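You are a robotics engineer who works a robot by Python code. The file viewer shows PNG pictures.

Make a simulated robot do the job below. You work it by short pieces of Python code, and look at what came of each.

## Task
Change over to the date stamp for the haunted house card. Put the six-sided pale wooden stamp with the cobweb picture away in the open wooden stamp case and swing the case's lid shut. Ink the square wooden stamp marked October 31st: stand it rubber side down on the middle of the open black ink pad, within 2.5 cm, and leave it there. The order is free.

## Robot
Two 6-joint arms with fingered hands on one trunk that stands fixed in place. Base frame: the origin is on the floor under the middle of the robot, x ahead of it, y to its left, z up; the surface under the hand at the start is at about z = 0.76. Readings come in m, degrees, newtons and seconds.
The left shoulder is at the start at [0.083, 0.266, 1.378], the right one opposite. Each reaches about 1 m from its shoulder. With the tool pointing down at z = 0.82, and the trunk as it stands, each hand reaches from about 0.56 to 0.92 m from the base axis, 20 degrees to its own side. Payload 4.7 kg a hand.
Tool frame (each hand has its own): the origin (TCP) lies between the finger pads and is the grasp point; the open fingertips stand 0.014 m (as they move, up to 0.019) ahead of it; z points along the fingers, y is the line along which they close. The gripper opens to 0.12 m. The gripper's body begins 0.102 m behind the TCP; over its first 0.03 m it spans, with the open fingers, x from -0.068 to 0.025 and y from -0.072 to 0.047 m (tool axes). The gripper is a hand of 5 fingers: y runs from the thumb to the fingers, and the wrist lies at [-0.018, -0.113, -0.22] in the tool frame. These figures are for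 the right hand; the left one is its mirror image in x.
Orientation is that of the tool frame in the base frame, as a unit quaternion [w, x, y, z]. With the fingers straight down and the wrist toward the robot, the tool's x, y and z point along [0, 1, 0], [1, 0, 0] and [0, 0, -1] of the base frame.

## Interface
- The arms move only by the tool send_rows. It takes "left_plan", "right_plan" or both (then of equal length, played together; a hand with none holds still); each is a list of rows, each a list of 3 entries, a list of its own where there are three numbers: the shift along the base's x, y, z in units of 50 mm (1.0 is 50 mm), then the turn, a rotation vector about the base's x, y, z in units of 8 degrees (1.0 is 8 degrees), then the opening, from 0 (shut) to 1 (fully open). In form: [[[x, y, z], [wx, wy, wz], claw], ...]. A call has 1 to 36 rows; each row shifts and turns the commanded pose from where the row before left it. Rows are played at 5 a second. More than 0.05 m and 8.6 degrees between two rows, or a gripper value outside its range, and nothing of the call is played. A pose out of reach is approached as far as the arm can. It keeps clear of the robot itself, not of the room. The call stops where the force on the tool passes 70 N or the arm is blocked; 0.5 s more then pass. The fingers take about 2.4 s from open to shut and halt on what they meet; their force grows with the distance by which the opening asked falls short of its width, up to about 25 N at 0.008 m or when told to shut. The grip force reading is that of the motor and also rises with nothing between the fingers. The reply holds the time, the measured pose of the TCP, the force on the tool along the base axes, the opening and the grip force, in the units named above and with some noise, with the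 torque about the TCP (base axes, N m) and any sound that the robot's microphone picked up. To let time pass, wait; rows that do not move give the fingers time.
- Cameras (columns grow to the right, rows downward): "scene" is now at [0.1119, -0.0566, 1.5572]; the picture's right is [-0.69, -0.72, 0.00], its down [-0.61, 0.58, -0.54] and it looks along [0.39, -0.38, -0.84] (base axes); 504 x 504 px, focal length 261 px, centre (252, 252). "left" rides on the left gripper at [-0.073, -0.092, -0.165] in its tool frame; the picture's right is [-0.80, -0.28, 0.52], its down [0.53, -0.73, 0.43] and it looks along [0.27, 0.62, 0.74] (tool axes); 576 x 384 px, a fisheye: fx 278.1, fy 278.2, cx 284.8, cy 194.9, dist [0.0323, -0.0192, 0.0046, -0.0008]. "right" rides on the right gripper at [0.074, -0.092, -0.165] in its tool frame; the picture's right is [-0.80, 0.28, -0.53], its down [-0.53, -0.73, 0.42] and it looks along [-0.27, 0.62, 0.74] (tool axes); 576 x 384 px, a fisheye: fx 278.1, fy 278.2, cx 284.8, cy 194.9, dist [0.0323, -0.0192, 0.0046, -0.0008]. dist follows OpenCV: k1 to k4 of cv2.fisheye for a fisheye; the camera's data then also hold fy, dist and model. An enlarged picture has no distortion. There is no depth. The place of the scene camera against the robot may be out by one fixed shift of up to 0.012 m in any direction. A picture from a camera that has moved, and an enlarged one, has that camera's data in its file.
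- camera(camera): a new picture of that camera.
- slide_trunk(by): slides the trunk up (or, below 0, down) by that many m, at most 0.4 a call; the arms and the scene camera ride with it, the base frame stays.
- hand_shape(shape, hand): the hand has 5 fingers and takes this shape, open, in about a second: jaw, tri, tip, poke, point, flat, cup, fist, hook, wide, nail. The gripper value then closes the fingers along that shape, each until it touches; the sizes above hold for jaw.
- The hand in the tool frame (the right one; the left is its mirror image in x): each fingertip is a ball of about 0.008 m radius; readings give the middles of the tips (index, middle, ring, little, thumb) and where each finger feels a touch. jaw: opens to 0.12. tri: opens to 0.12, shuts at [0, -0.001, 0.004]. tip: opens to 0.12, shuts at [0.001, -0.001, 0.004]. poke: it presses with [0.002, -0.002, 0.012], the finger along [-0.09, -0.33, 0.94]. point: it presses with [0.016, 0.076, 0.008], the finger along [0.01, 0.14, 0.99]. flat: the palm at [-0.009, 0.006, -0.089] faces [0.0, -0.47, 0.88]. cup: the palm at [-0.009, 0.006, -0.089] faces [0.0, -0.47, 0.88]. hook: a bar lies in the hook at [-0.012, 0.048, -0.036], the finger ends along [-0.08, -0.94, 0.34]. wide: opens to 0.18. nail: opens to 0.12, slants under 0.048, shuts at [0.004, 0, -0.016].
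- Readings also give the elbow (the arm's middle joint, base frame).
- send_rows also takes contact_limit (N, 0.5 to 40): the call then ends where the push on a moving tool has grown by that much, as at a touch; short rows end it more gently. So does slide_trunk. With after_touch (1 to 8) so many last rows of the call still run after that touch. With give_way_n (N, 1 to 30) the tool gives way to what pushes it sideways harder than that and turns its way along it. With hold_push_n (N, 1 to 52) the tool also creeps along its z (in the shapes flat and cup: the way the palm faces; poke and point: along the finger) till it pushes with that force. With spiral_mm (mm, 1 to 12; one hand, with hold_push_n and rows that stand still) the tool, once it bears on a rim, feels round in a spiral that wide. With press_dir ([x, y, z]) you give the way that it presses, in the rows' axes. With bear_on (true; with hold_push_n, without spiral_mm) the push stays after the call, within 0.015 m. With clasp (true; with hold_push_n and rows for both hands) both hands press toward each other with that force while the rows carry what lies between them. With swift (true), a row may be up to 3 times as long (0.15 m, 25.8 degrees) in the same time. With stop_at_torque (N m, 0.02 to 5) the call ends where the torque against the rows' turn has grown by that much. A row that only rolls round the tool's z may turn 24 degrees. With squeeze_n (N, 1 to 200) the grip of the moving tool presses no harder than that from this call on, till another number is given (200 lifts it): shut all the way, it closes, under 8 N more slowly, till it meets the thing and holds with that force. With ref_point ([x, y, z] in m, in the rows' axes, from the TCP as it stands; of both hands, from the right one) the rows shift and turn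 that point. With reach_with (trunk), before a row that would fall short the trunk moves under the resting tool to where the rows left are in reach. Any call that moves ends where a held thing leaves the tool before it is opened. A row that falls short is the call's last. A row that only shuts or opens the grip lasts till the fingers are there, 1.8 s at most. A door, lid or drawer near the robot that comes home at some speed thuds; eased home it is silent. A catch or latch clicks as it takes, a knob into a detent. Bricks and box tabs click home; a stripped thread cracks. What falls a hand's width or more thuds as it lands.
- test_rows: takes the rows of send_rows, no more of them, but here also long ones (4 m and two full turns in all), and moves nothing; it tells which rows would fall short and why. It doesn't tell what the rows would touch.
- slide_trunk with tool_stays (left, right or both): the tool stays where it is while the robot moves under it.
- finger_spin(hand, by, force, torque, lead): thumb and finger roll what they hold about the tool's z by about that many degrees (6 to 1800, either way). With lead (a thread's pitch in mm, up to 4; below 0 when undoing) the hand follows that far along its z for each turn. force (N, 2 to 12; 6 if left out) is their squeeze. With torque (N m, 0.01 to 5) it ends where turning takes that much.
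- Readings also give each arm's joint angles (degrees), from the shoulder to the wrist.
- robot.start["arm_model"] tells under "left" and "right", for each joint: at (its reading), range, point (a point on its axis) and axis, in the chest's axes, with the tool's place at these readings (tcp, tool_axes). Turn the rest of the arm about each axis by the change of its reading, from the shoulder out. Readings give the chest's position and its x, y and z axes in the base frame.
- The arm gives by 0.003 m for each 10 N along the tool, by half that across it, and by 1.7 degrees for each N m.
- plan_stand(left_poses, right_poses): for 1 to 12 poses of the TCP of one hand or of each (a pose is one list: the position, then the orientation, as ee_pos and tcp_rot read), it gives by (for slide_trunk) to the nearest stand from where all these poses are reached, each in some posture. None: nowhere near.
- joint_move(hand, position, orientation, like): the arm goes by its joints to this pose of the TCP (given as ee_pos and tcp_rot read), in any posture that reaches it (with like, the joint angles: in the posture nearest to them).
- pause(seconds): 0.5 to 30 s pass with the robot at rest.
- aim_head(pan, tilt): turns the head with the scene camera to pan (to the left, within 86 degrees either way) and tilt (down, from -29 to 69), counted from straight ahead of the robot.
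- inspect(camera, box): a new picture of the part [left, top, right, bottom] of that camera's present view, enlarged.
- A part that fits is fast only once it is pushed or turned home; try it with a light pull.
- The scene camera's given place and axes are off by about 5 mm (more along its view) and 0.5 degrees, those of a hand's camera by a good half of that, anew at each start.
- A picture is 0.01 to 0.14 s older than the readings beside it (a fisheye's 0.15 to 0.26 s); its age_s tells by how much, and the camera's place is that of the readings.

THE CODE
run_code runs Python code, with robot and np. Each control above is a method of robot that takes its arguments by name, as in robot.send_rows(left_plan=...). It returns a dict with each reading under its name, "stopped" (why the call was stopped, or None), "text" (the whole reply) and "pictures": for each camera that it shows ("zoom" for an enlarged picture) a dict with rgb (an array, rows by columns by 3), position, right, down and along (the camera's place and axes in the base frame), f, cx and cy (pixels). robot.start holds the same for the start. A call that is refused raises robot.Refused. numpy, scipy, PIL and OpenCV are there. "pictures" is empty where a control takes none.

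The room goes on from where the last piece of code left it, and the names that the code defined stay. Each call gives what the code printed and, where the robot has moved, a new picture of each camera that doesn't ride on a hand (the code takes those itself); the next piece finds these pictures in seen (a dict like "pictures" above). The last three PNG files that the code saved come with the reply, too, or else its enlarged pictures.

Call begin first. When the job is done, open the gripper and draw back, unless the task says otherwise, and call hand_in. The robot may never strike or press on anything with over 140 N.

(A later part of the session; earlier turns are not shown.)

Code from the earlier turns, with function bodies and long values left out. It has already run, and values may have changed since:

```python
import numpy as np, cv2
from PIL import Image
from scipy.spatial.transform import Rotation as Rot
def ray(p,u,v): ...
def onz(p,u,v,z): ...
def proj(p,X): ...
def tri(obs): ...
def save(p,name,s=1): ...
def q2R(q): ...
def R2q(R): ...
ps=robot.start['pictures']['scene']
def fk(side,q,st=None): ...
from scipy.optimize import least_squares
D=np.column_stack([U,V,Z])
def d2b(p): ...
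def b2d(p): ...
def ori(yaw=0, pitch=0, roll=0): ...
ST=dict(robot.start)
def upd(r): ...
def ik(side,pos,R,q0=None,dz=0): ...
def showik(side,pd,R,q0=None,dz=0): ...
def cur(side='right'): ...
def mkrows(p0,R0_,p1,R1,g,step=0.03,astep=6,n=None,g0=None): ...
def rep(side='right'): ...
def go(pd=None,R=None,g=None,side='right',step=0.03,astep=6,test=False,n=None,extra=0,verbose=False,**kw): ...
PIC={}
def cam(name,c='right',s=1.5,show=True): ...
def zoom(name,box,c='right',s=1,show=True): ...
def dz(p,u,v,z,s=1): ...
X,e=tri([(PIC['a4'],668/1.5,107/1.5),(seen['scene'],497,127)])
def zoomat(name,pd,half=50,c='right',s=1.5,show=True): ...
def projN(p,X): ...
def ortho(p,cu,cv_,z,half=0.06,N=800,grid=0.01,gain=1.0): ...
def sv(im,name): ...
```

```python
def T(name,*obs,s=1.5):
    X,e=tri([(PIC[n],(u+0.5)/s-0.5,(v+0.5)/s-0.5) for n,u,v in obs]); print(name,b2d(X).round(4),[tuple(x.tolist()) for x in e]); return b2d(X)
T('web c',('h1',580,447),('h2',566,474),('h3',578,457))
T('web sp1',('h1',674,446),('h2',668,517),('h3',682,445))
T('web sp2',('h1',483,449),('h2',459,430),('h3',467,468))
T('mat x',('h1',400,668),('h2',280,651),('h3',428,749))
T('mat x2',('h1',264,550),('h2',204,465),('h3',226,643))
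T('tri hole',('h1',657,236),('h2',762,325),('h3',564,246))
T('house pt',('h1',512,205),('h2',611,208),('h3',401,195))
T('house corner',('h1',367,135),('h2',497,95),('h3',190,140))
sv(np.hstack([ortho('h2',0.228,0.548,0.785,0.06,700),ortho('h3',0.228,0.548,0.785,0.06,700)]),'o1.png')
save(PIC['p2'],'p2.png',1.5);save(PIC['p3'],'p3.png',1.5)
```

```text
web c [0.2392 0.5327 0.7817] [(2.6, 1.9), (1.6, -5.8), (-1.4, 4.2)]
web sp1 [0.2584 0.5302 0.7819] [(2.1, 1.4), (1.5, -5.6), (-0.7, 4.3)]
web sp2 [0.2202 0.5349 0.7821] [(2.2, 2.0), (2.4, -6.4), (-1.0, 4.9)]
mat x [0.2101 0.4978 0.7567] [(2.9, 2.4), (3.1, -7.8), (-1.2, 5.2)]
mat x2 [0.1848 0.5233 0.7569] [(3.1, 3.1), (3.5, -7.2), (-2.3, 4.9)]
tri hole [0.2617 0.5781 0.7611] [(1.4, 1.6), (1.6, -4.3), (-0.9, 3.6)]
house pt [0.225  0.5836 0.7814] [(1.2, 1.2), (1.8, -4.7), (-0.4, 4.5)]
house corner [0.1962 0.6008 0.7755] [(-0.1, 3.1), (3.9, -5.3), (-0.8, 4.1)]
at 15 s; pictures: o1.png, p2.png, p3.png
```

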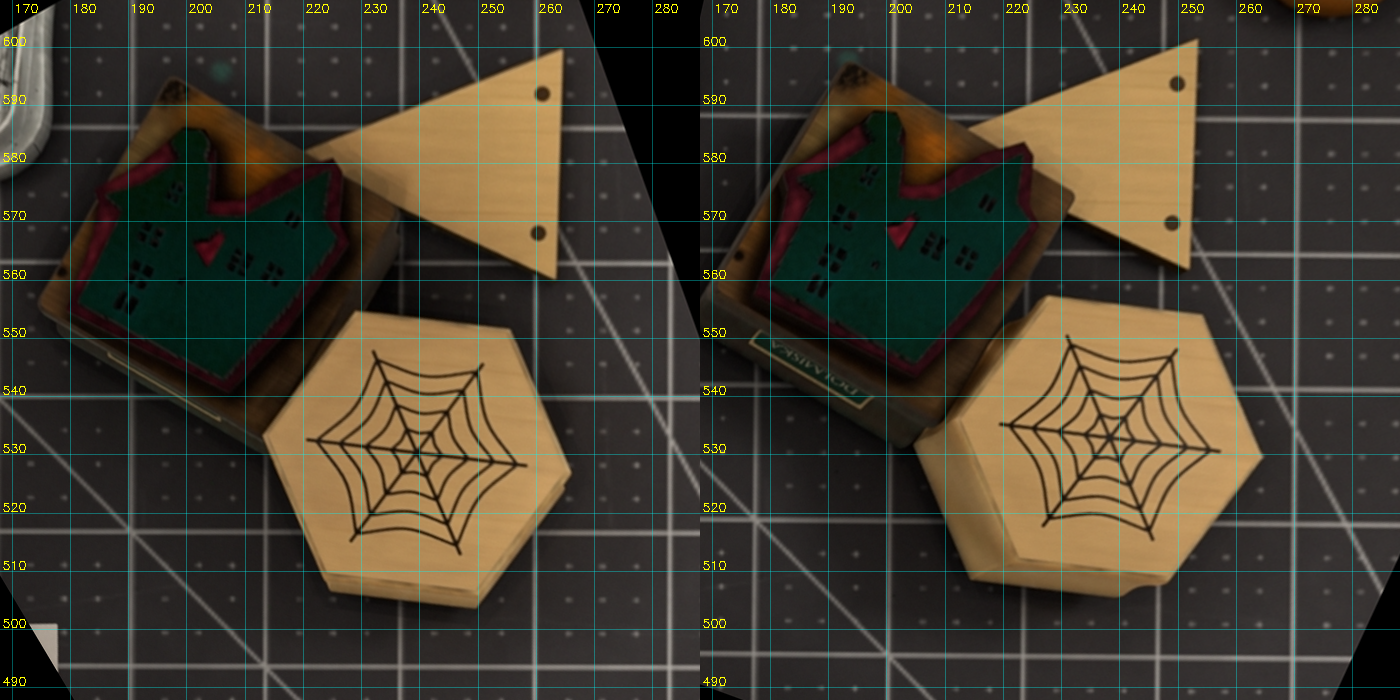

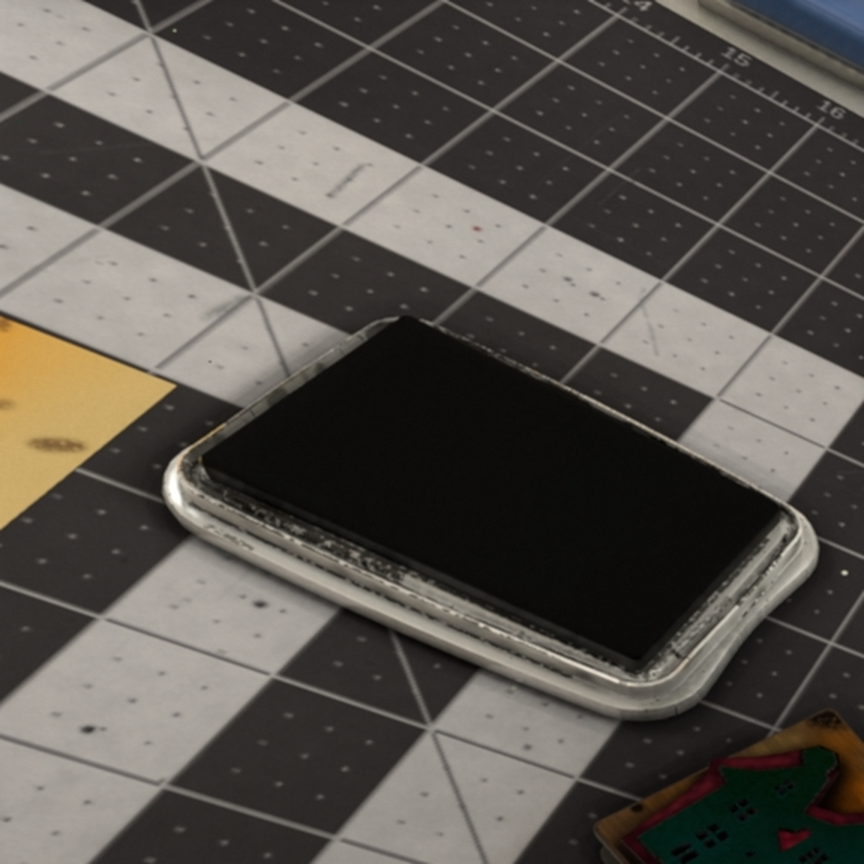

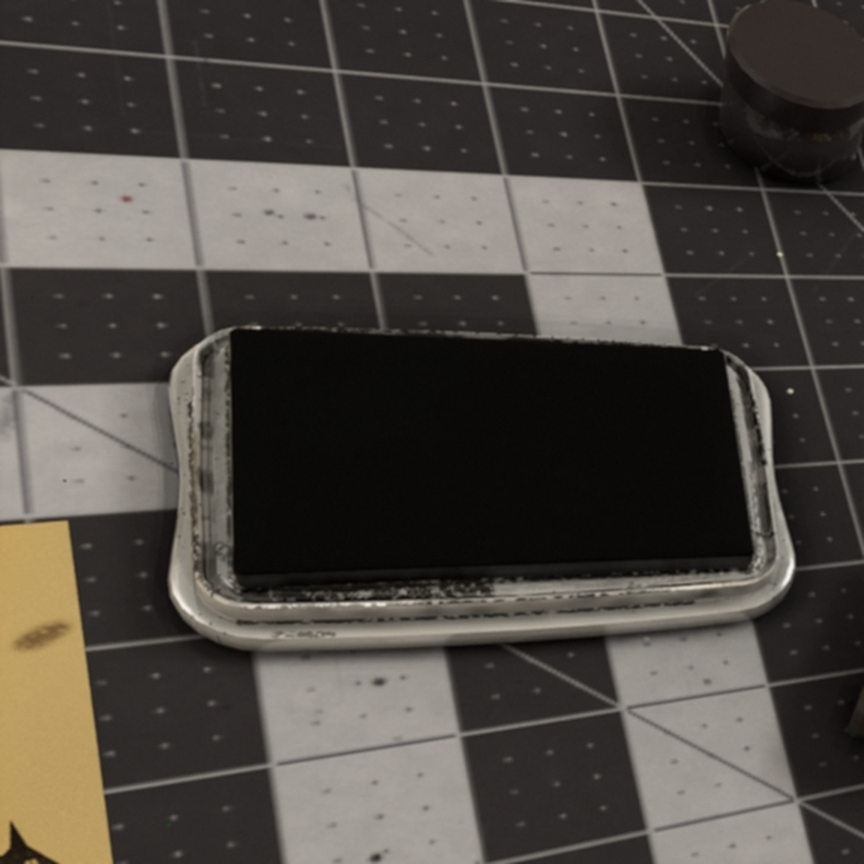

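```python
PIC['s0']=ps
X,e=tri([(ps,433,96),(PIC['a3'],820/1.5,262/1.5)]); print('shelf corner',b2d(X),e)
for nm,(a,b) in dict(FL=((202,458),(235,571)),FR=((640,660),(753,553)),BR=((790,507),(724,349)),BL=((405,316),(232,329))).items():
    T('pad'+nm,('p2',*a),('p3',*b))
showik('right',[0.239,0.532,0.775],ori(-67))
showik('right',[0.239,0.532,0.86],ori(-67))
r=go([0.15,0.6,0.96],ori(-10))
r=go([-0.03,0.68,0.97],ori(0))
cam('c1')
zoomat('c1z',[-0.18,0.88,0.8],half=75)
zoomat('d1',[-0.135,0.668,0.78],half=50)
```

```text
shelf corner [0.4568 0.8827 1.1846] [array([-0.1, -0.3]), array([-0. ,  0.5])]
padFL [0.0844 0.6028 0.7754] [(2.2, -4.9), (2.1, 5.8)]
padFR [0.1606 0.5963 0.7742] [(1.9, -4.5), (1.4, 4.9)]
padBR [0.1656 0.6457 0.7733] [(1.3, -3.5), (1.1, 4.2)]
padBL [0.089  0.6492 0.7769] [(1.7, -5.1), (2.4, 6.6)]
[0.239, 0.532, 0.775] q [ -25.   26.    0.  118.   -9. -107.  110.] err 0.0 elbow [0.38 0.25 1.02] wrist [0.14 0.47 1.  ]
[0.239, 0.532, 0.86] q [ -27.   36.    0.  131.    1. -115.  116.] err 0.0608 elbow [0.43 0.29 1.06] wrist [0.16 0.46 1.08]
right pos(d) [0.1472 0.6018 0.961 ] y [0.175 0.985 0.005] z [ 0.005  0.004 -1.   ] F(d) [ 0.3 -0.5  0.2] T [-0.04  0.   -0.03] gap 0.1195 grip 0.0 stop None q [-22.  54.   0. 143.  13. -99.  82.] elb [0.46 0.4  1.13]
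right pos(d) [-0.025  0.678  0.972] y [ 0.     1.    -0.003] z [-0.003 -0.003 -1.   ] F(d) [-0.2 -0.5  1. ] T [-0.01 -0.04 -0.01] gap 0.1195 grip 0.1 stop None q [   6.   32.    0.  128.    5. -109.   53.] elb [0.25 0.45 1.02]
at 18 s; pictures: scene, c1.png, c1z.png, d1.png
```

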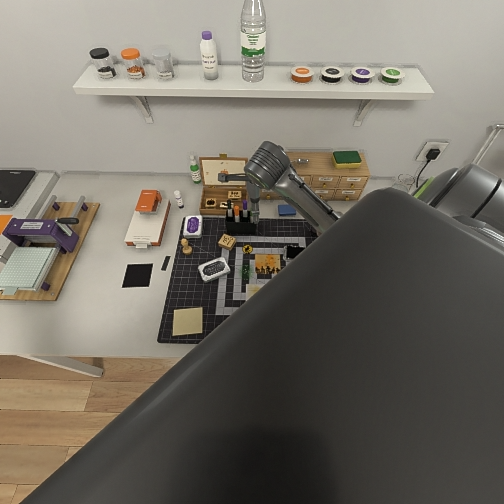

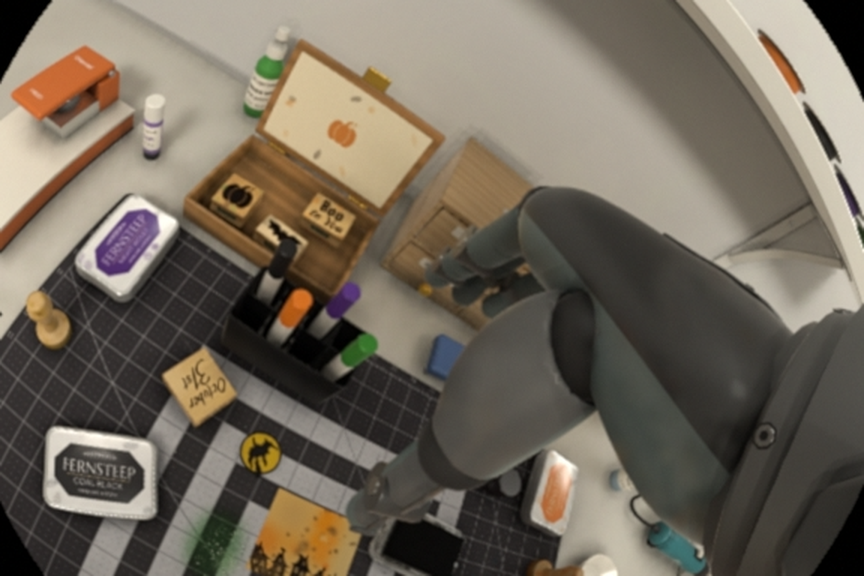

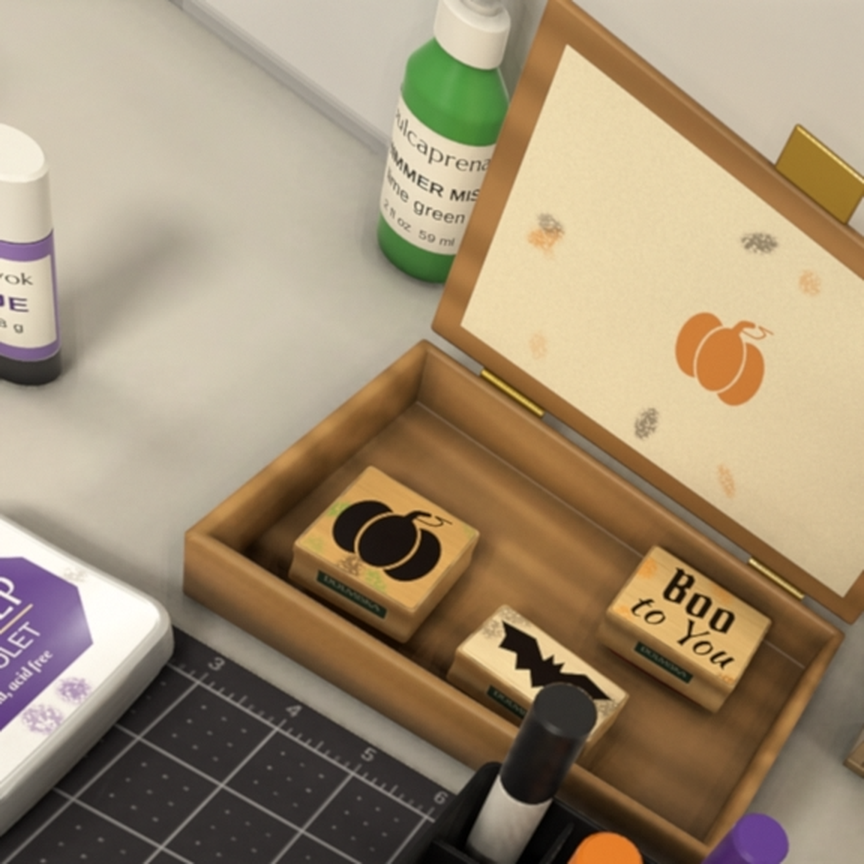

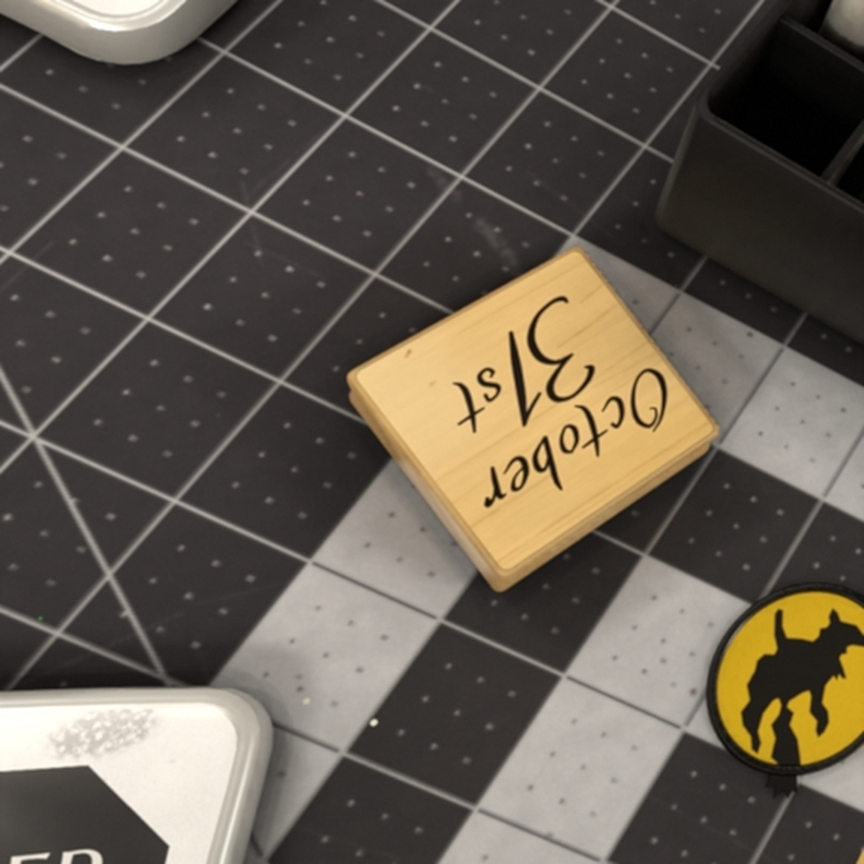

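```python
zoom('c1w',[110,10,310,210],show=False)
r=go([-0.12,0.78,0.97],ori(0))
zoomat('c2w',[-0.17,0.90,0.82],half=115)
r=go([-0.03,0.79,0.97],ori(45))
zoomat('c3w',[-0.17,0.90,0.82],half=115)
zoomat('d3',[-0.135,0.668,0.78],half=50,show=False)
save(PIC['c1w'],'c1w.png',1.5)
```

```text
right pos(d) [-0.123   0.782   0.9695] y [0.001 1.    0.001] z [-0.002  0.001 -1.   ] F(d) [ 0.4 -0.  -0.2] T [-0.04  0.02 -0.01] gap 0.1195 grip 0.1 stop None q [  22.   27.    0.  104.    0. -100.   47.] elb [0.13 0.5  1.04]
right pos(d) [-0.0314  0.7916  0.9693] y [-0.706  0.708  0.006] z [-0.006  0.002 -1.   ] F(d) [ 0.3 -0.6 -0.6] T [-0.03  0.04 -0.03] gap 0.1195 grip 0.1 stop None q [  8.  52.   0. 104.  46. -70.  14.] elb [0.32 0.53 1.12]
at 22 s; pictures: scene, c2w.png, c3w.png, c1w.png
```

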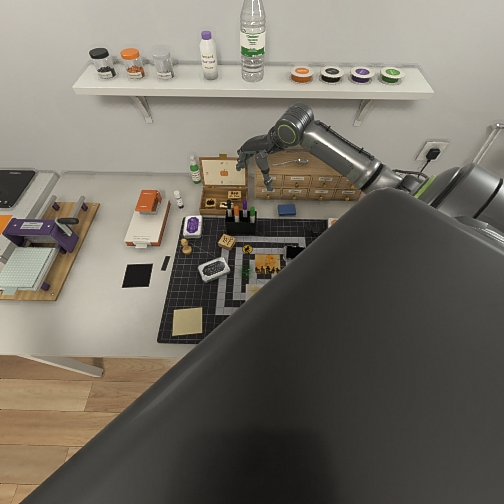

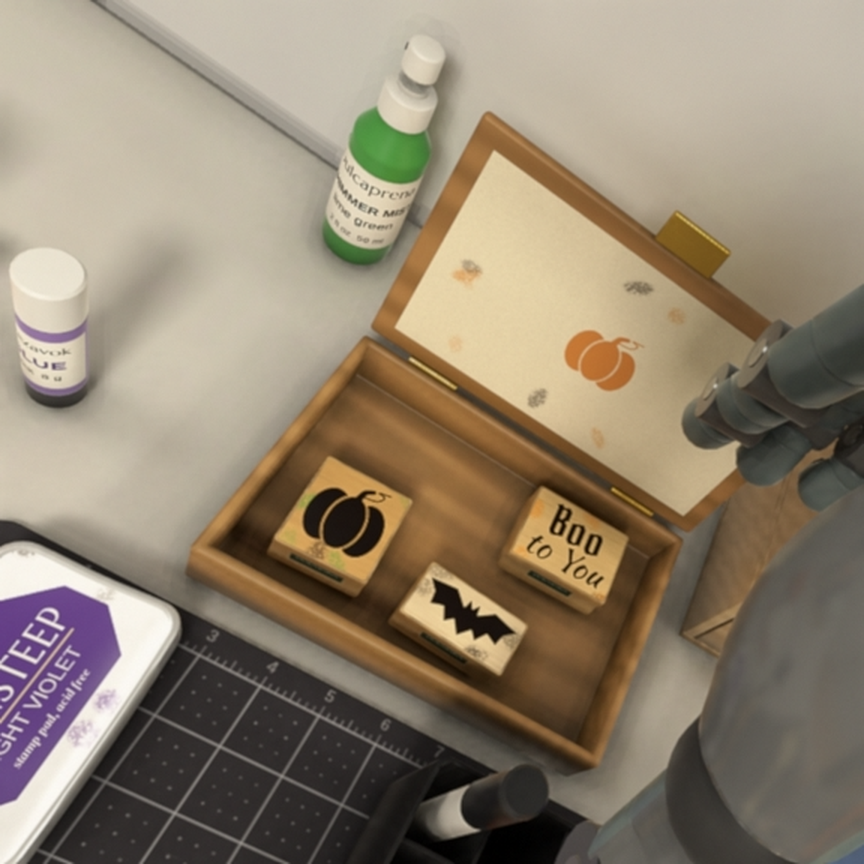

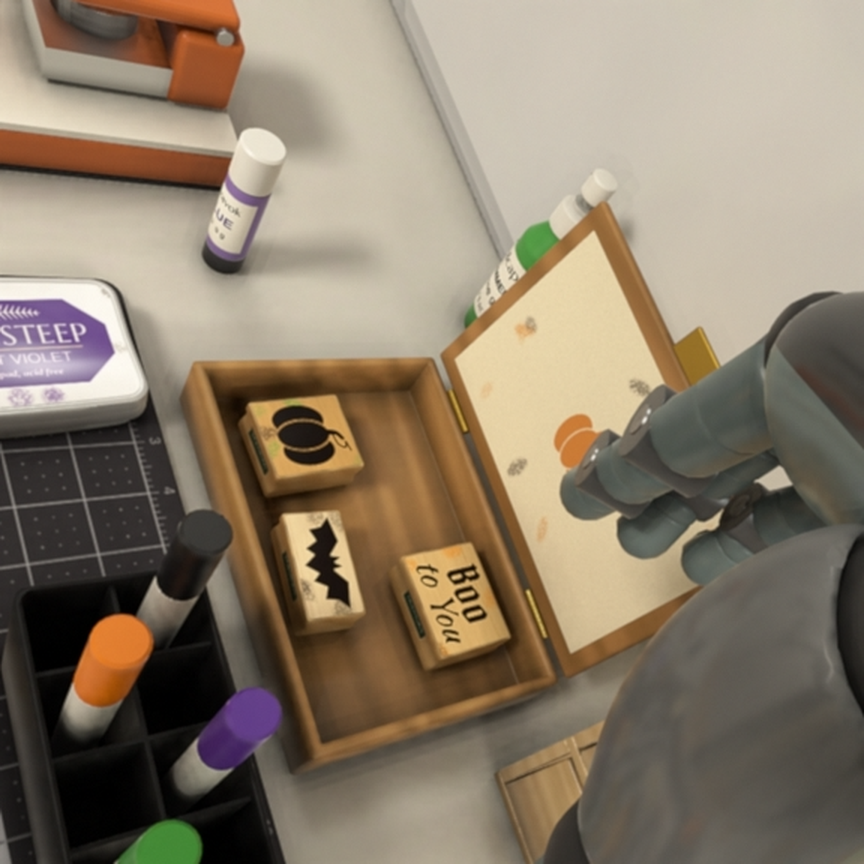

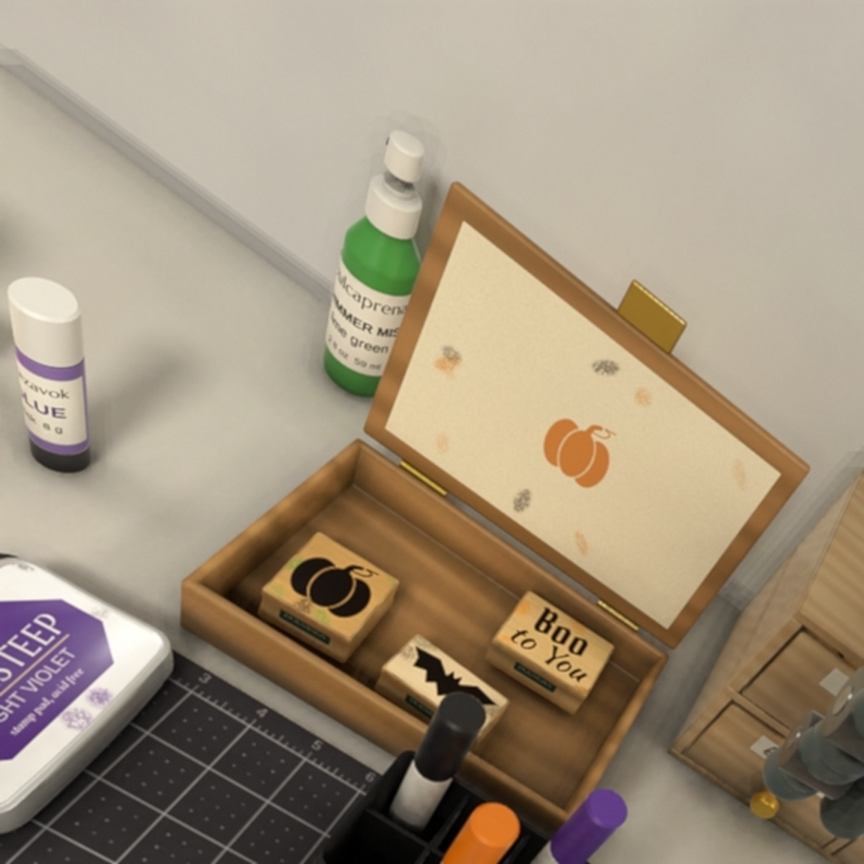

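```python
OBS={
'webc':[('h1',580,447),('h2',566,474),('h3',578,457)],
'sp1':[('h1',674,446),('h2',668,517),('h3',682,445)],
'sp2':[('h1',483,449),('h2',459,430),('h3',467,468)],
'mat1':[('h1',400,668),('h2',280,651),('h3',428,749)],
'mat2':[('h1',264,550),('h2',204,465),('h3',226,643)],
'mat3':[('p1',526,637),('p2',432,728),('p3',622,709)],
'mat4':[('p1',657,754),('p2',487,864),('p3',796,801),('h1',127,428),('h2',131,285)][::1],
'trihole':[('h1',657,236),('h2',762,325),('h3',564,246)],
'housept':[('h1',512,205),('h2',611,208),('h3',401,195)],
'red':[('p1',274,101),('p2',477,229),('p3',126,199)],
'spot':[('p1',307,587),('p2',261,604),('p3',379,682)],
'padFL':[('p1',203,483),('p2',202,458),('p3',235,571)],
'padFR':[('p1',692,506),('p2',640,660),('p3',753,553)],
'padBR':[('p1',736,294),('p2',790,507),('p3',724,349)],
'padBL':[('p1',290,250),('p2',405,316),('p3',232,329)],
'paperTL':[('c1w',463,221),('c2w',494,150),('c3w',594,230)],
'paperBL':[('c1w',385,427),('c2w',396,327),('c3w',455,360)],
'paperBR':[('c1w',667,628),('c2w',683,516),('c3w',570,654)],
'lidTL':[('c1w',456,182),('c2w',488,112),('c3w',604,203)],
'tabL':[('c1w',635,280),('c2w',677,211),('c3w',700,327)],
'caseFL':[('c1w',183,581),('c2w',192,547),('c3w',194,362)],
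'caseBL':[('c1w',360,439),('c2w',366,337),('c3w',432,358)],
'caseBR':[('c1w',668,655),('c2w',682,541),('c3w',555,680)],
'caseFR':[('c1w',563,832),('c2w',596,764),('c3w',312,763)],
'floorBL':[('c1w',354,484),('c2w',358,374),('c3w',410,391)],
'h1a':[('c1w',402,464),('c2w',410,359),('c3w',450,391)],
'h2b':[('c1w',637,627),('c2w',652,512),('c3w',546,637)],
'pumpBL':[('c1w',320,532),('c2w',330,457),('c3w',336,395)],
'pumpBR':[('c1w',398,579),('c2w',412,501),('c3w',363,463)],
'booBL':[('c1w',529,591),('c2w',541,486),('c3w',471,543)],
'booFL':[('c1w',494,637),('c2w',509,551),('c3w',400,558)],
'booFR':[('c1w',577,698),('c2w',603,599),('c3w',440,663)],
'batBL':[('c1w',415,635),('c2w',434,563),('c3w',339,511)],
'blackpen':[('c1w',462,709),('c2w',524,791),('c3w',205,531)],
'orangepen':[('c1w',496,824),('c3w',121,642)],
'purplepen':[('c1w',606,808),('c3w',255,712)],
'glue':[('c1w',44,298),('c2w',49,274),('c3w',262,147)],
'spray':[('c1w',406,139),('c2w',426,46),('c3w',604,180)],
'drawerFL':[('c1w',670,751),('c2w',682,633),('c3w',497,772)],
}
OBS['mat4']=[('p1',657,754),('p3',796,801),('h1',127,428),('h2',131,285)]
def corr(p,x):
    # x: shift (3, camera axes), rotation (3, camera axes)
    C=np.column_stack([p['right'],p['down'],p['along']]); C2=C@Rot.from_rotvec(x[3:6]).as_matrix()
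    q=dict(p); q['position']=np.array(p['position'])+C@x[:3]; q['right'],q['down'],q['along']=C2.T; return q
def px(u,v,s=1.5): return (u+0.5)/s-0.5,(v+0.5)/s-0.5
def res(x,verbose=False):
    out=[];P={}
    for k,o in OBS.items():
        ob=[(corr(PIC[n],x),*px(u,v)) for n,u,v in o]; X,_=tri(ob); P[k]=b2d(X)
        e=np.concatenate([(proj(p,X)-[u,v])/p['f']*1000 for p,u,v in ob]); out+=list(e/1.5)
        if verbose: print(k,P[k].round(4),np.abs(e).max().round(1))
    out+=list(x[:3]/0.003)+list(x[3:6]/np.radians(0.3))
    return np.array(out)
print(np.std(res(np.zeros(6))))
s=least_squares(res,np.zeros(6),x_scale=0.003,loss='soft_l1',diff_step=None); XC=s.x; print(XC[:3]*1000,np.degrees(XC[3:]),np.std(res(XC)))
_=res(XC,True)
```

```text
2.519126064799109
[  7.6935   0.0031 -13.3043] [0.1062 0.6746 0.3954] 1.2335031133854844
webc [0.2425 0.5282 0.7923] 3.5
sp1 [0.262  0.5256 0.7929] 3.1
sp2 [0.2233 0.5308 0.7923] 3.0
mat1 [0.2129 0.4933 0.766 ] 3.5
mat2 [0.1875 0.5194 0.7661] 3.5
mat3 [0.1365 0.5725 0.7658] 1.8
mat4 [0.1618 0.546  0.766 ] 2.3
trihole [0.2658 0.5741 0.7724] 2.1
housept [0.2285 0.58   0.7922] 1.9
red [0.078  0.6921 0.7679] 2.1
spot [0.1006 0.5857 0.7658] 2.7
padFL [0.0851 0.6029 0.7824] 2.5
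padFR [0.1633 0.5947 0.7828] 2.2
padBR [0.1685 0.6448 0.7825] 3.2
padBL [0.0901 0.6504 0.7843] 3.2
paperTL [-0.2246  0.9536  0.9214] 1.2
paperBL [-0.2243  0.9319  0.8214] 1.0
paperBR [-0.0615  0.9276  0.8219] 1.1
lidTL [-0.2333  0.9587  0.93  ] 0.5
tabL [-0.1552  0.9588  0.9456] 0.9
caseFL [-0.2362  0.8067  0.807 ] 2.2
caseBL [-0.2327  0.9267  0.8104] 2.3
caseBR [-0.0534  0.9213  0.812 ] 1.6
caseFR [-0.0538  0.8049  0.7974] 5.3
floorBL [-0.2285  0.9233  0.7855] 2.6
h1a [-0.2116  0.9287  0.811 ] 2.9
h2b [-0.0743  0.9266  0.8114] 1.6
pumpBL [-0.2154  0.867   0.807 ] 2.6
pumpBR [-0.1776  0.8674  0.8083] 1.8
booBL [-0.1295  0.9096  0.8059] 2.1
booFL [-0.1293  0.8709  0.8056] 1.2
booFR [-0.0791  0.8753  0.7987] 5.7
batBL [-0.1566  0.8488  0.8047] 2.8
blackpen [-0.1134  0.7541  0.9061] 5.7
orangepen [-0.0861  0.7266  0.9033] 3.0
purplepen [-0.0583  0.7537  0.9034] 4.5
glue [-0.3174  0.8477  0.8564] 1.6
spray [-0.2717  0.9965  0.9084] 2.2
drawerFL [-0.0246  0.8919  0.7824] 3.9
at 22 s; pictures: none, as the robot has not moved
```

```python
for k in ['caseFR','booFR']: OBS[k]=OBS[k][1:] if k=='caseFR' else OBS[k][:2]
# mat grid points: (i,j) indices relative to mat1
GRID={'mat1':(0,0),'mat2':(-1,1),'mat4':(-2,2),'mat3':(-3,3)}
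VIEW={'h1':'A','p1':'A','h2':'B','p2':'B','h3':'C','p3':'C','c1w':'D','d1':'D','c1z':'D','c2w':'E','c3w':'F','d3':'F'}
def bundle(OBS,verbose=True,matz=0.762):
    vs=sorted(set(VIEW[n] for o in OBS.values() for n,_,_ in o))
    def cams(x): return {n:corr(corr(PIC[n],x[:6]),x[6+6*vs.index(VIEW[n]):12+6*vs.index(VIEW[n])]) for n in VIEW if VIEW[n] in vs}
    def f(x,vb=False):
        C=cams(x); out=[];P={}
        for k,o in OBS.items():
            ob=[(C[n],*px(u,v)) for n,u,v in o]
            A=np.zeros((3,3));b=np.zeros(3)
            for p,u,v in ob:
                oo,d=ray(p,u,v); M=np.eye(3)-np.outer(d,d); A+=M; b+=M@oo
            X=np.linalg.solve(A,b); P[k]=b2d(X)
            e=np.concatenate([(proj(p,X)-[u,v])/p['f']*1000 for p,u,v in ob]); out+=list(e/1.2)
            if vb: print(k,P[k].round(4),np.abs(e).max().round(1))
        for k in P:
            if k.startswith('mat') or k in('red','spot'): out.append((P[k][2]-matz)/0.003)
        out+=list(x[:3]/0.002)+list(x[3:6]/np.radians(0.25))
        y=x[6:].reshape(-1,6); out+=list((y[:,:3]/0.0008).ravel())+list((y[:,3:]/np.radians(0.12)).ravel())
        return np.array(out) if not vb else P
    s=least_squares(f,np.zeros(6+6*len(vs)),x_scale=0.002,loss='soft_l1')
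    print(s.x[:3]*1000,np.degrees(s.x[3:6])); print((s.x[6:].reshape(-1,6)*[1000,1000,1000,57.3,57.3,57.3]).round(2))
    return s.x,cams(s.x),f(s.x,True)
xb,CB,PB=bundle(OBS); XC=xb[:6]
zr=PB['pumpBL'][2]
sv(np.hstack([ortho(CB['c2w'],-0.145,0.865,zr,0.105,800),ortho(CB['c3w'],-0.145,0.865,zr,0.105,800)]),'o2.png')
```

```text
[ 0.6329 -0.952  -0.6775] [-0.217   0.1486 -0.1106]
[[ 0.21  0.18 -0.02 -0.02  0.01 -0.16]
 [-0.29 -0.77  0.12  0.05  0.01  0.33]
 [ 0.4   0.16 -0.02 -0.01  0.03 -0.  ]
 [-0.63 -0.13  0.81  0.11 -0.01 -0.  ]
 [-0.06  0.12 -0.23 -0.17 -0.23 -0.06]
 [ 0.41  0.09 -0.72 -0.04  0.19  0.02]]
webc [0.2393 0.5315 0.7862] 0.4
sp1 [0.2583 0.5291 0.7865] 0.2
sp2 [0.2205 0.5338 0.7866] 0.3
mat1 [0.2104 0.497  0.7618] 0.4
mat2 [0.1855 0.5222 0.7619] 0.9
mat3 [0.1356 0.5735 0.7612] 0.9
mat4 [0.1605 0.5478 0.7618] 0.5
trihole [0.2618 0.5764 0.7656] 0.3
housept [0.2254 0.582  0.7855] 0.7
red [0.0777 0.6901 0.7615] 0.6
spot [0.1007 0.5861 0.7613] 0.7
padFL [0.0855 0.603  0.7772] 1.0
padFR [0.1616 0.5957 0.777 ] 1.0
padBR [0.1663 0.6448 0.7757] 2.4
padBL [0.09   0.6495 0.7781] 1.6
paperTL [-0.2296  0.953   0.9068] 0.9
paperBL [-0.2295  0.932   0.8059] 0.8
paperBR [-0.0671  0.9298  0.8058] 0.6
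lidTL [-0.2382  0.9578  0.9153] 0.6
tabL [-0.161   0.9591  0.9307] 0.6
caseFL [-0.2402  0.8067  0.7931] 0.5
caseBL [-0.2379  0.9267  0.7948] 0.9
caseBR [-0.0589  0.9236  0.7958] 0.7
caseFR [-0.0583  0.8062  0.7868] 2.2
floorBL [-0.2338  0.9234  0.7696] 0.7
h1a [-0.2169  0.9289  0.7954] 1.4
h2b [-0.0798  0.9285  0.7953] 0.6
pumpBL [-0.22    0.8671  0.7923] 0.8
pumpBR [-0.1824  0.8678  0.7937] 0.5
booBL [-0.1349  0.9106  0.7905] 0.6
booFL [-0.1344  0.8718  0.7908] 1.5
booFR [-0.0851  0.8753  0.7863] 5.5
batBL [-0.1614  0.8493  0.7904] 2.3
blackpen [-0.1177  0.7557  0.8941] 2.1
orangepen [-0.0902  0.7274  0.8934] 0.4
purplepen [-0.0631  0.7548  0.8922] 1.2
glue [-0.3214  0.8473  0.8421] 1.3
spray [-0.2768  0.9953  0.8931] 2.3
drawerFL [-0.0297  0.8943  0.7662] 1.6
at 22 s; pictures: o2.png
```

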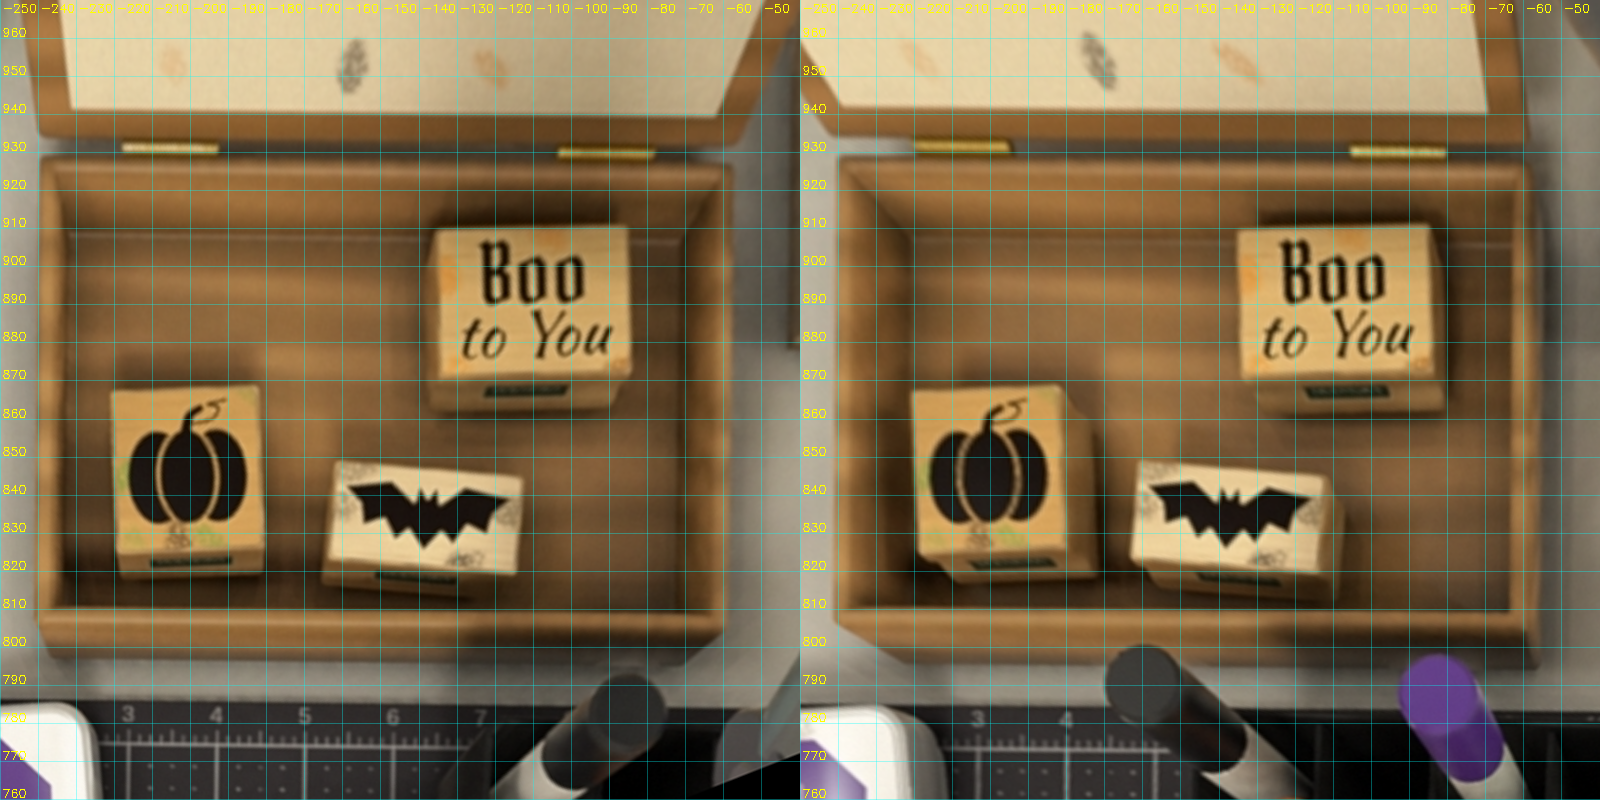

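```python
def tool_x_ori(yaw,tilt,pitch=0):
    # yaw about z; tilt about the tool's y (pinch axis)
    return ori(yaw,pitch)*Rot.from_rotvec([0,np.radians(tilt),0])
Rv=tool_x_ori(80,-35)
print((D.T@Rv.as_matrix()).round(2))
showik('right',[-0.1,0.68,1.02],Rv)
t=go([-0.1,0.68,1.02],Rv,test=True)
sv(np.hstack([ortho(CB['h2'],0.232,0.545,0.7862,0.045,750,0.005),ortho(CB['h3'],0.232,0.545,0.7862,0.045,750,0.005)]),'o1.png')
```

```text
[[-0.14 -0.98  0.1 ]
 [-0.81  0.17  0.56]
 [-0.57 -0.   -0.82]]
[-0.1, 0.68, 1.02] q [  7.  32.   0. 131.  21. -86. -26.] err 0.0 elbow [0.24 0.45 1.02] wrist [-0.01  0.55  1.21]
every row is in reach
right fingertips at the last pose, as now bent (base frame): [[0.606, -0.36, 1.013], [0.616, -0.374, 1.024], [0.625, -0.384, 1.039], [0.625, -0.387, 1.067], [0.498, -0.444, 1.018]]
at 22 s; pictures: scene, o1.png
```

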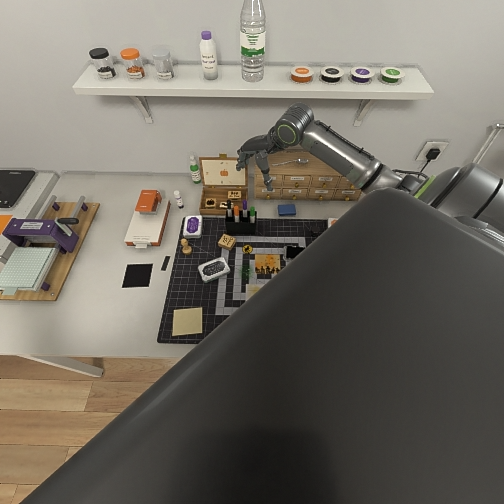

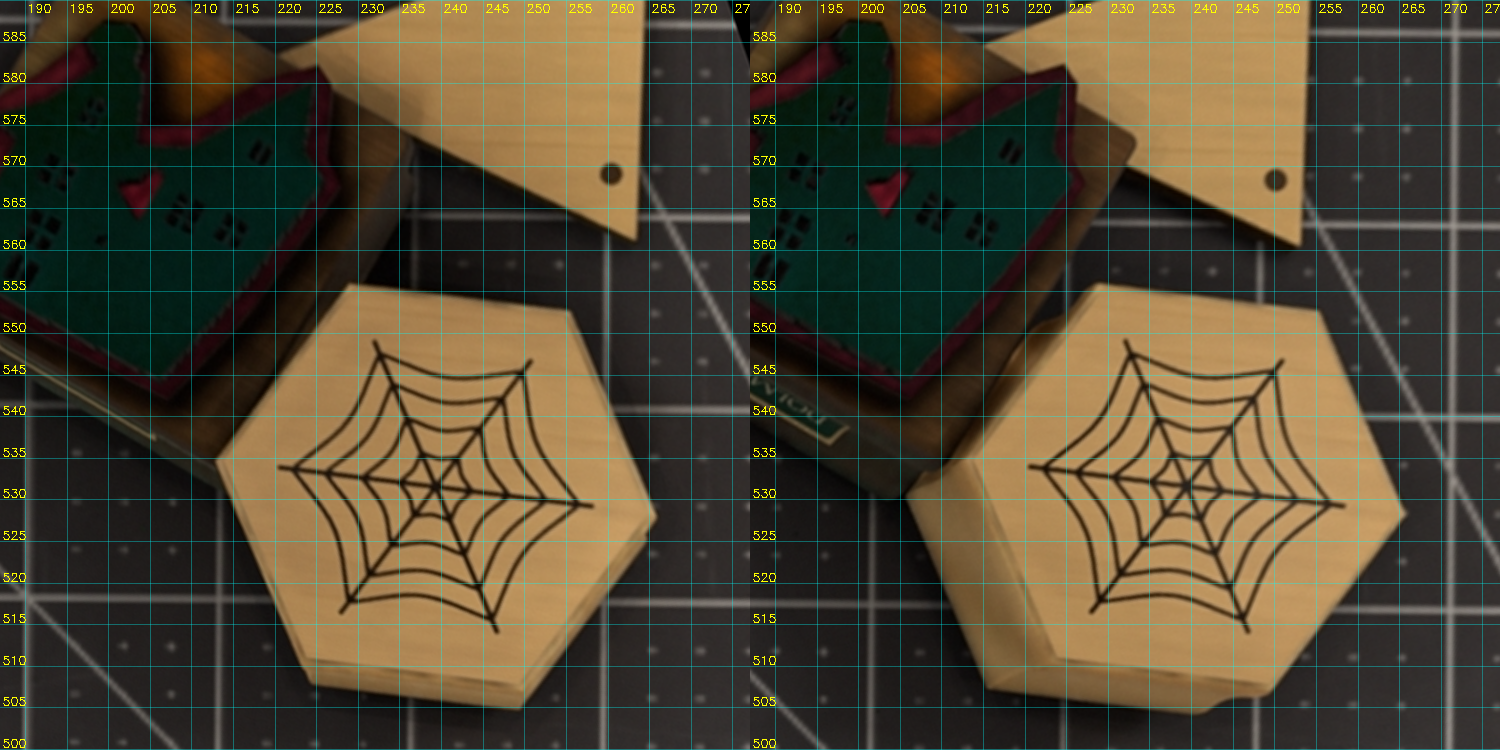

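```python
t=go([-0.05,0.7,1.0],ori(80),test=True)
r=go([-0.05,0.7,1.0],ori(80))
ims=[]
for sh in ['tri','tip']:
    upd(robot.hand_shape(shape=sh,hand='right'))
    r=go(g=0.40,extra=1)
    print(sh,ST['right_fingertips'])
    zoomat('hs_'+sh,[-0.03,0.7,1.07],half=42,c='scene',show=False); ims.append(PIC['hs_'+sh]['rgb'])
    cam('hc_'+sh)
sv(cv2.resize(np.hstack(ims),None,fx=1.5,fy=1.5),'hs.png')
```

```text
every row is in reach
right fingertips at the last pose, as now bent (base frame): [[0.584, -0.406, 0.996], [0.596, -0.423, 0.995], [0.608, -0.438, 1.0], [0.617, -0.454, 1.022], [0.477, -0.492, 0.998]]
right pos(d) [-0.0475  0.6986  1.0009] y [-0.985  0.171  0.001] z [-0.001  0.002 -1.   ] F(d) [-0.  -0.4 -0.4] T [ 0.02  0.01 -0.01] gap 0.1195 grip 0.0 stop None q [  6.  56.   0. 112.  69. -72. -15.] elb [0.34 0.53 1.14]
right pos(d) [-0.0476  0.6988  1.0009] y [-0.985  0.171  0.   ] z [ 0.  0. -1.] F(d) [ 0.1  0.8 -1.4] T [-0.02 -0.01 -0.02] gap 0.0484 grip 0.1 stop None q [  6.  56.   0. 112.  69. -72. -15.] elb [0.34 0.53 1.14]
tri [[0.0102, 0.0324, 0.0044], [-0.0109, 0.0327, 0.0054], [-0.0299, -0.009, -0.0669], [-0.0432, -0.0093, -0.0729], [0.0, -0.0329, 0.0025]]
right pos(d) [-0.0479  0.6977  1.0001] y [-0.985  0.171  0.   ] z [ 0.  0. -1.] F(d) [-0.5  0.5  0. ] T [-0.02 -0.02 -0.04] gap 0.0452 grip 0.1 stop None q [  6.  56.   0. 112.  69. -72. -15.] elb [0.34 0.53 1.14]
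tip [[-0.0001, 0.0323, 0.005], [-0.0107, -0.0041, -0.056], [-0.0302, -0.0075, -0.0655], [-0.0435, -0.0103, -0.073], [0.0001, -0.0328, 0.0038]]
at 30 s; pictures: scene, hc_tri.png, hc_tip.png, hs.png
```

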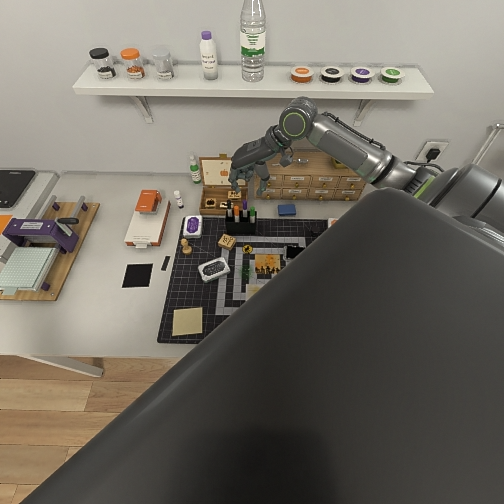

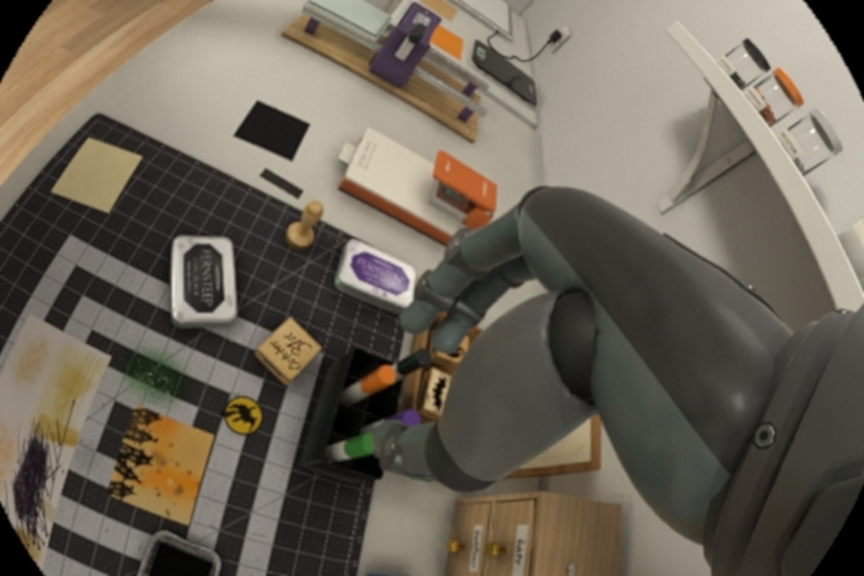

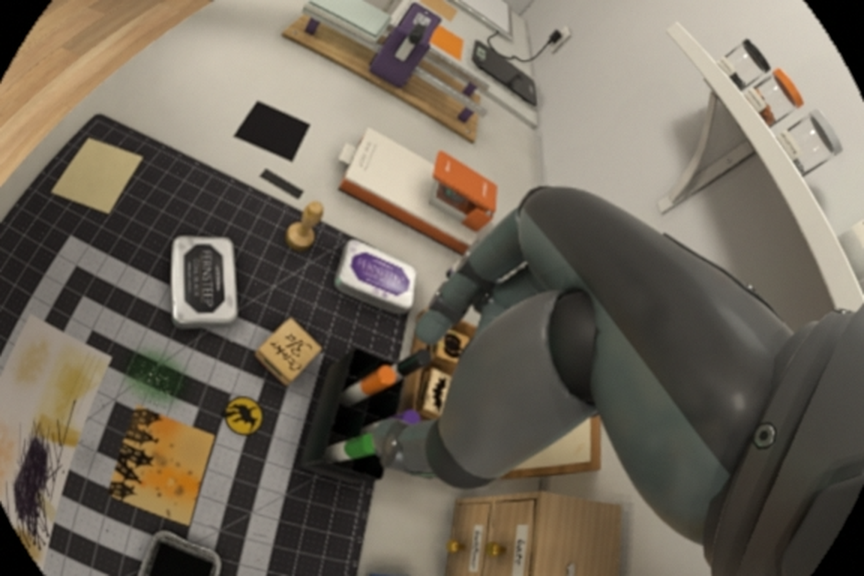

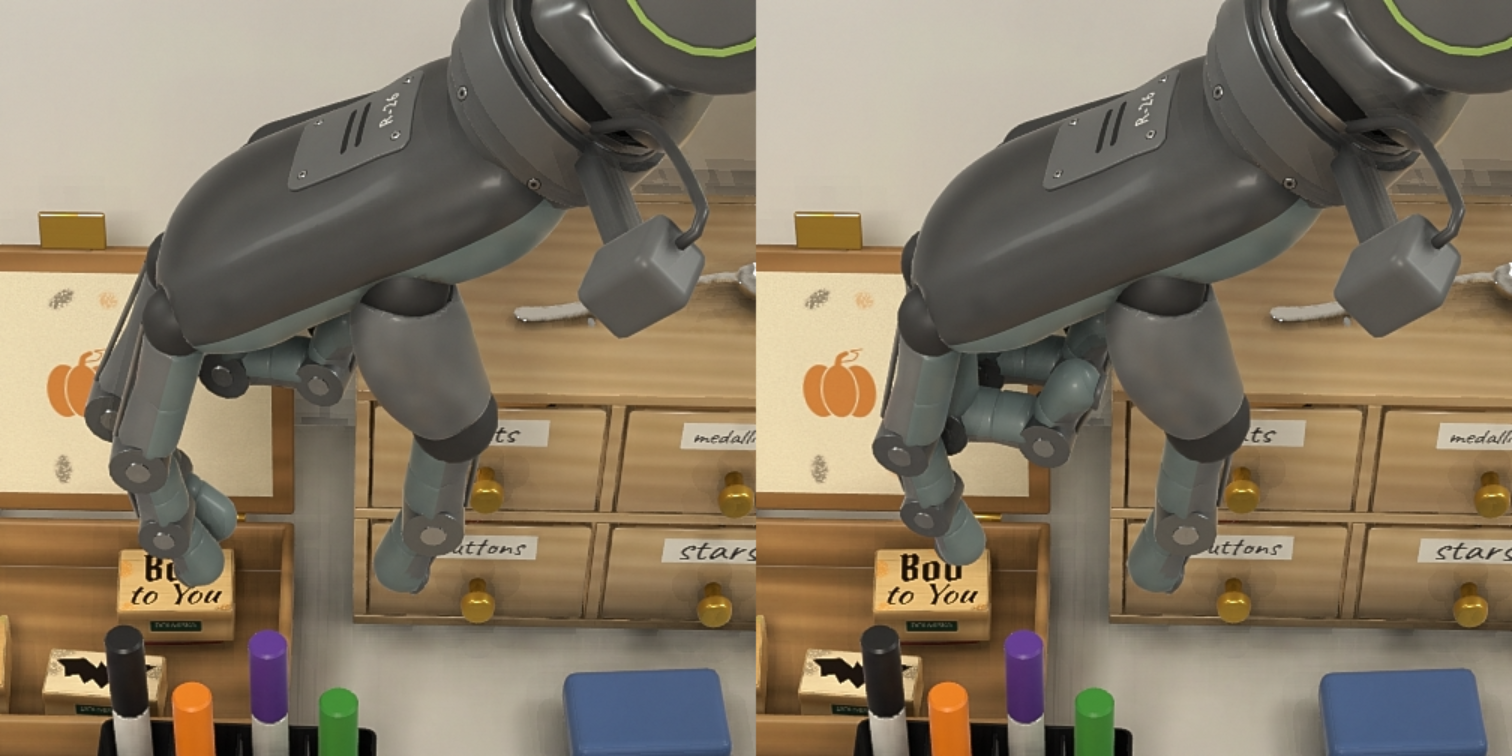

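```python
p0,Rr=cur(); Rm=Rr.as_matrix()
def toolpt(p,u,v,x):
    o,d=ray(p,u,v); o=Rm.T@(o-p0); d=Rm.T@d; return o+d*(x-o[0])/d[0]
P=PIC['hs_tip']
for n,(u,v,x) in dict(itip=(962,541,0),idip=(924,518,0.012),ipip=(899,456,0.016),imcp=(925,316,0.015),ttip=(1155,566,0),tip_=(1185,536,0.011),tmcp=(1210,425,0.0),tbase=(1160,300,0),cam=(1395,272,0.074),lknuck=(925,262,-0.045),mdip=(1046,447,0)).items():
    print(n,toolpt(P,(u-756)/1.5,v/1.5,x).round(4))
P=PIC['hc_tip']
for n,(u,v,x) in dict(itip=(431,327,0),idip=(452,298,0.003),ipip=(475,270,0.006),ttip=(386,447,0),tip_=(400,447,0.0),tmcp=(462,450,0.0)).items():
    print(n,toolpt(corr(P,XC),u/1.5,v/1.5,x).round(4))
print(proj(corr(P,XC),p0+Rm@ST['right_fingertips'][0])*1.5,proj(corr(P,XC),p0+Rm@ST['right_fingertips'][4])*1.5)
z=zoom('tipz',[220,170,370,320],s=1.5,show=False)
im=cv2.resize(np.asarray(z['rgb']),None,fx=1.5,fy=1.5)
for i in (0,4):
    for c,col in ((z,(255,0,0)),(corr(z,XC),(0,255,0))):
        X=p0+Rm@ST['right_fingertips'][i]; uv=(proj(c,X)+0.5)*1.5-0.5; rr=0.008/np.linalg.norm(X-c['position'])*z['f']*1.5
        cv2.circle(im,tuple(int(round(x)) for x in uv),int(rr),col,1)
sv(im,'tipz.png')
```

```text
itip [0.     0.0393 0.0045]
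idip [ 0.012   0.0485 -0.0154]
ipip [ 0.016   0.054  -0.0442]
imcp [ 0.015   0.0426 -0.0989]
ttip [ 0.     -0.0265  0.0041]
tip_ [ 0.011  -0.0375 -0.0216]
tmcp [ 0.     -0.0422 -0.0585]
tbase [ 0.     -0.0253 -0.1029]
cam [ 0.074  -0.0948 -0.179 ]
lknuck [-0.045   0.0578 -0.0704]
mdip [ 0.      0.0099 -0.0411]
itip [0.     0.0376 0.0113]
idip [ 0.003   0.0455 -0.0099]
ipip [ 0.006   0.0497 -0.0322]
ttip [ 0.     -0.0345  0.014 ]
tip_ [ 0.     -0.0364 -0.0013]
tmcp [ 0.     -0.0443 -0.0507]
[434.6658 330.6462] [396.9857 441.0996]
at 30 s; pictures: tipz.png
```

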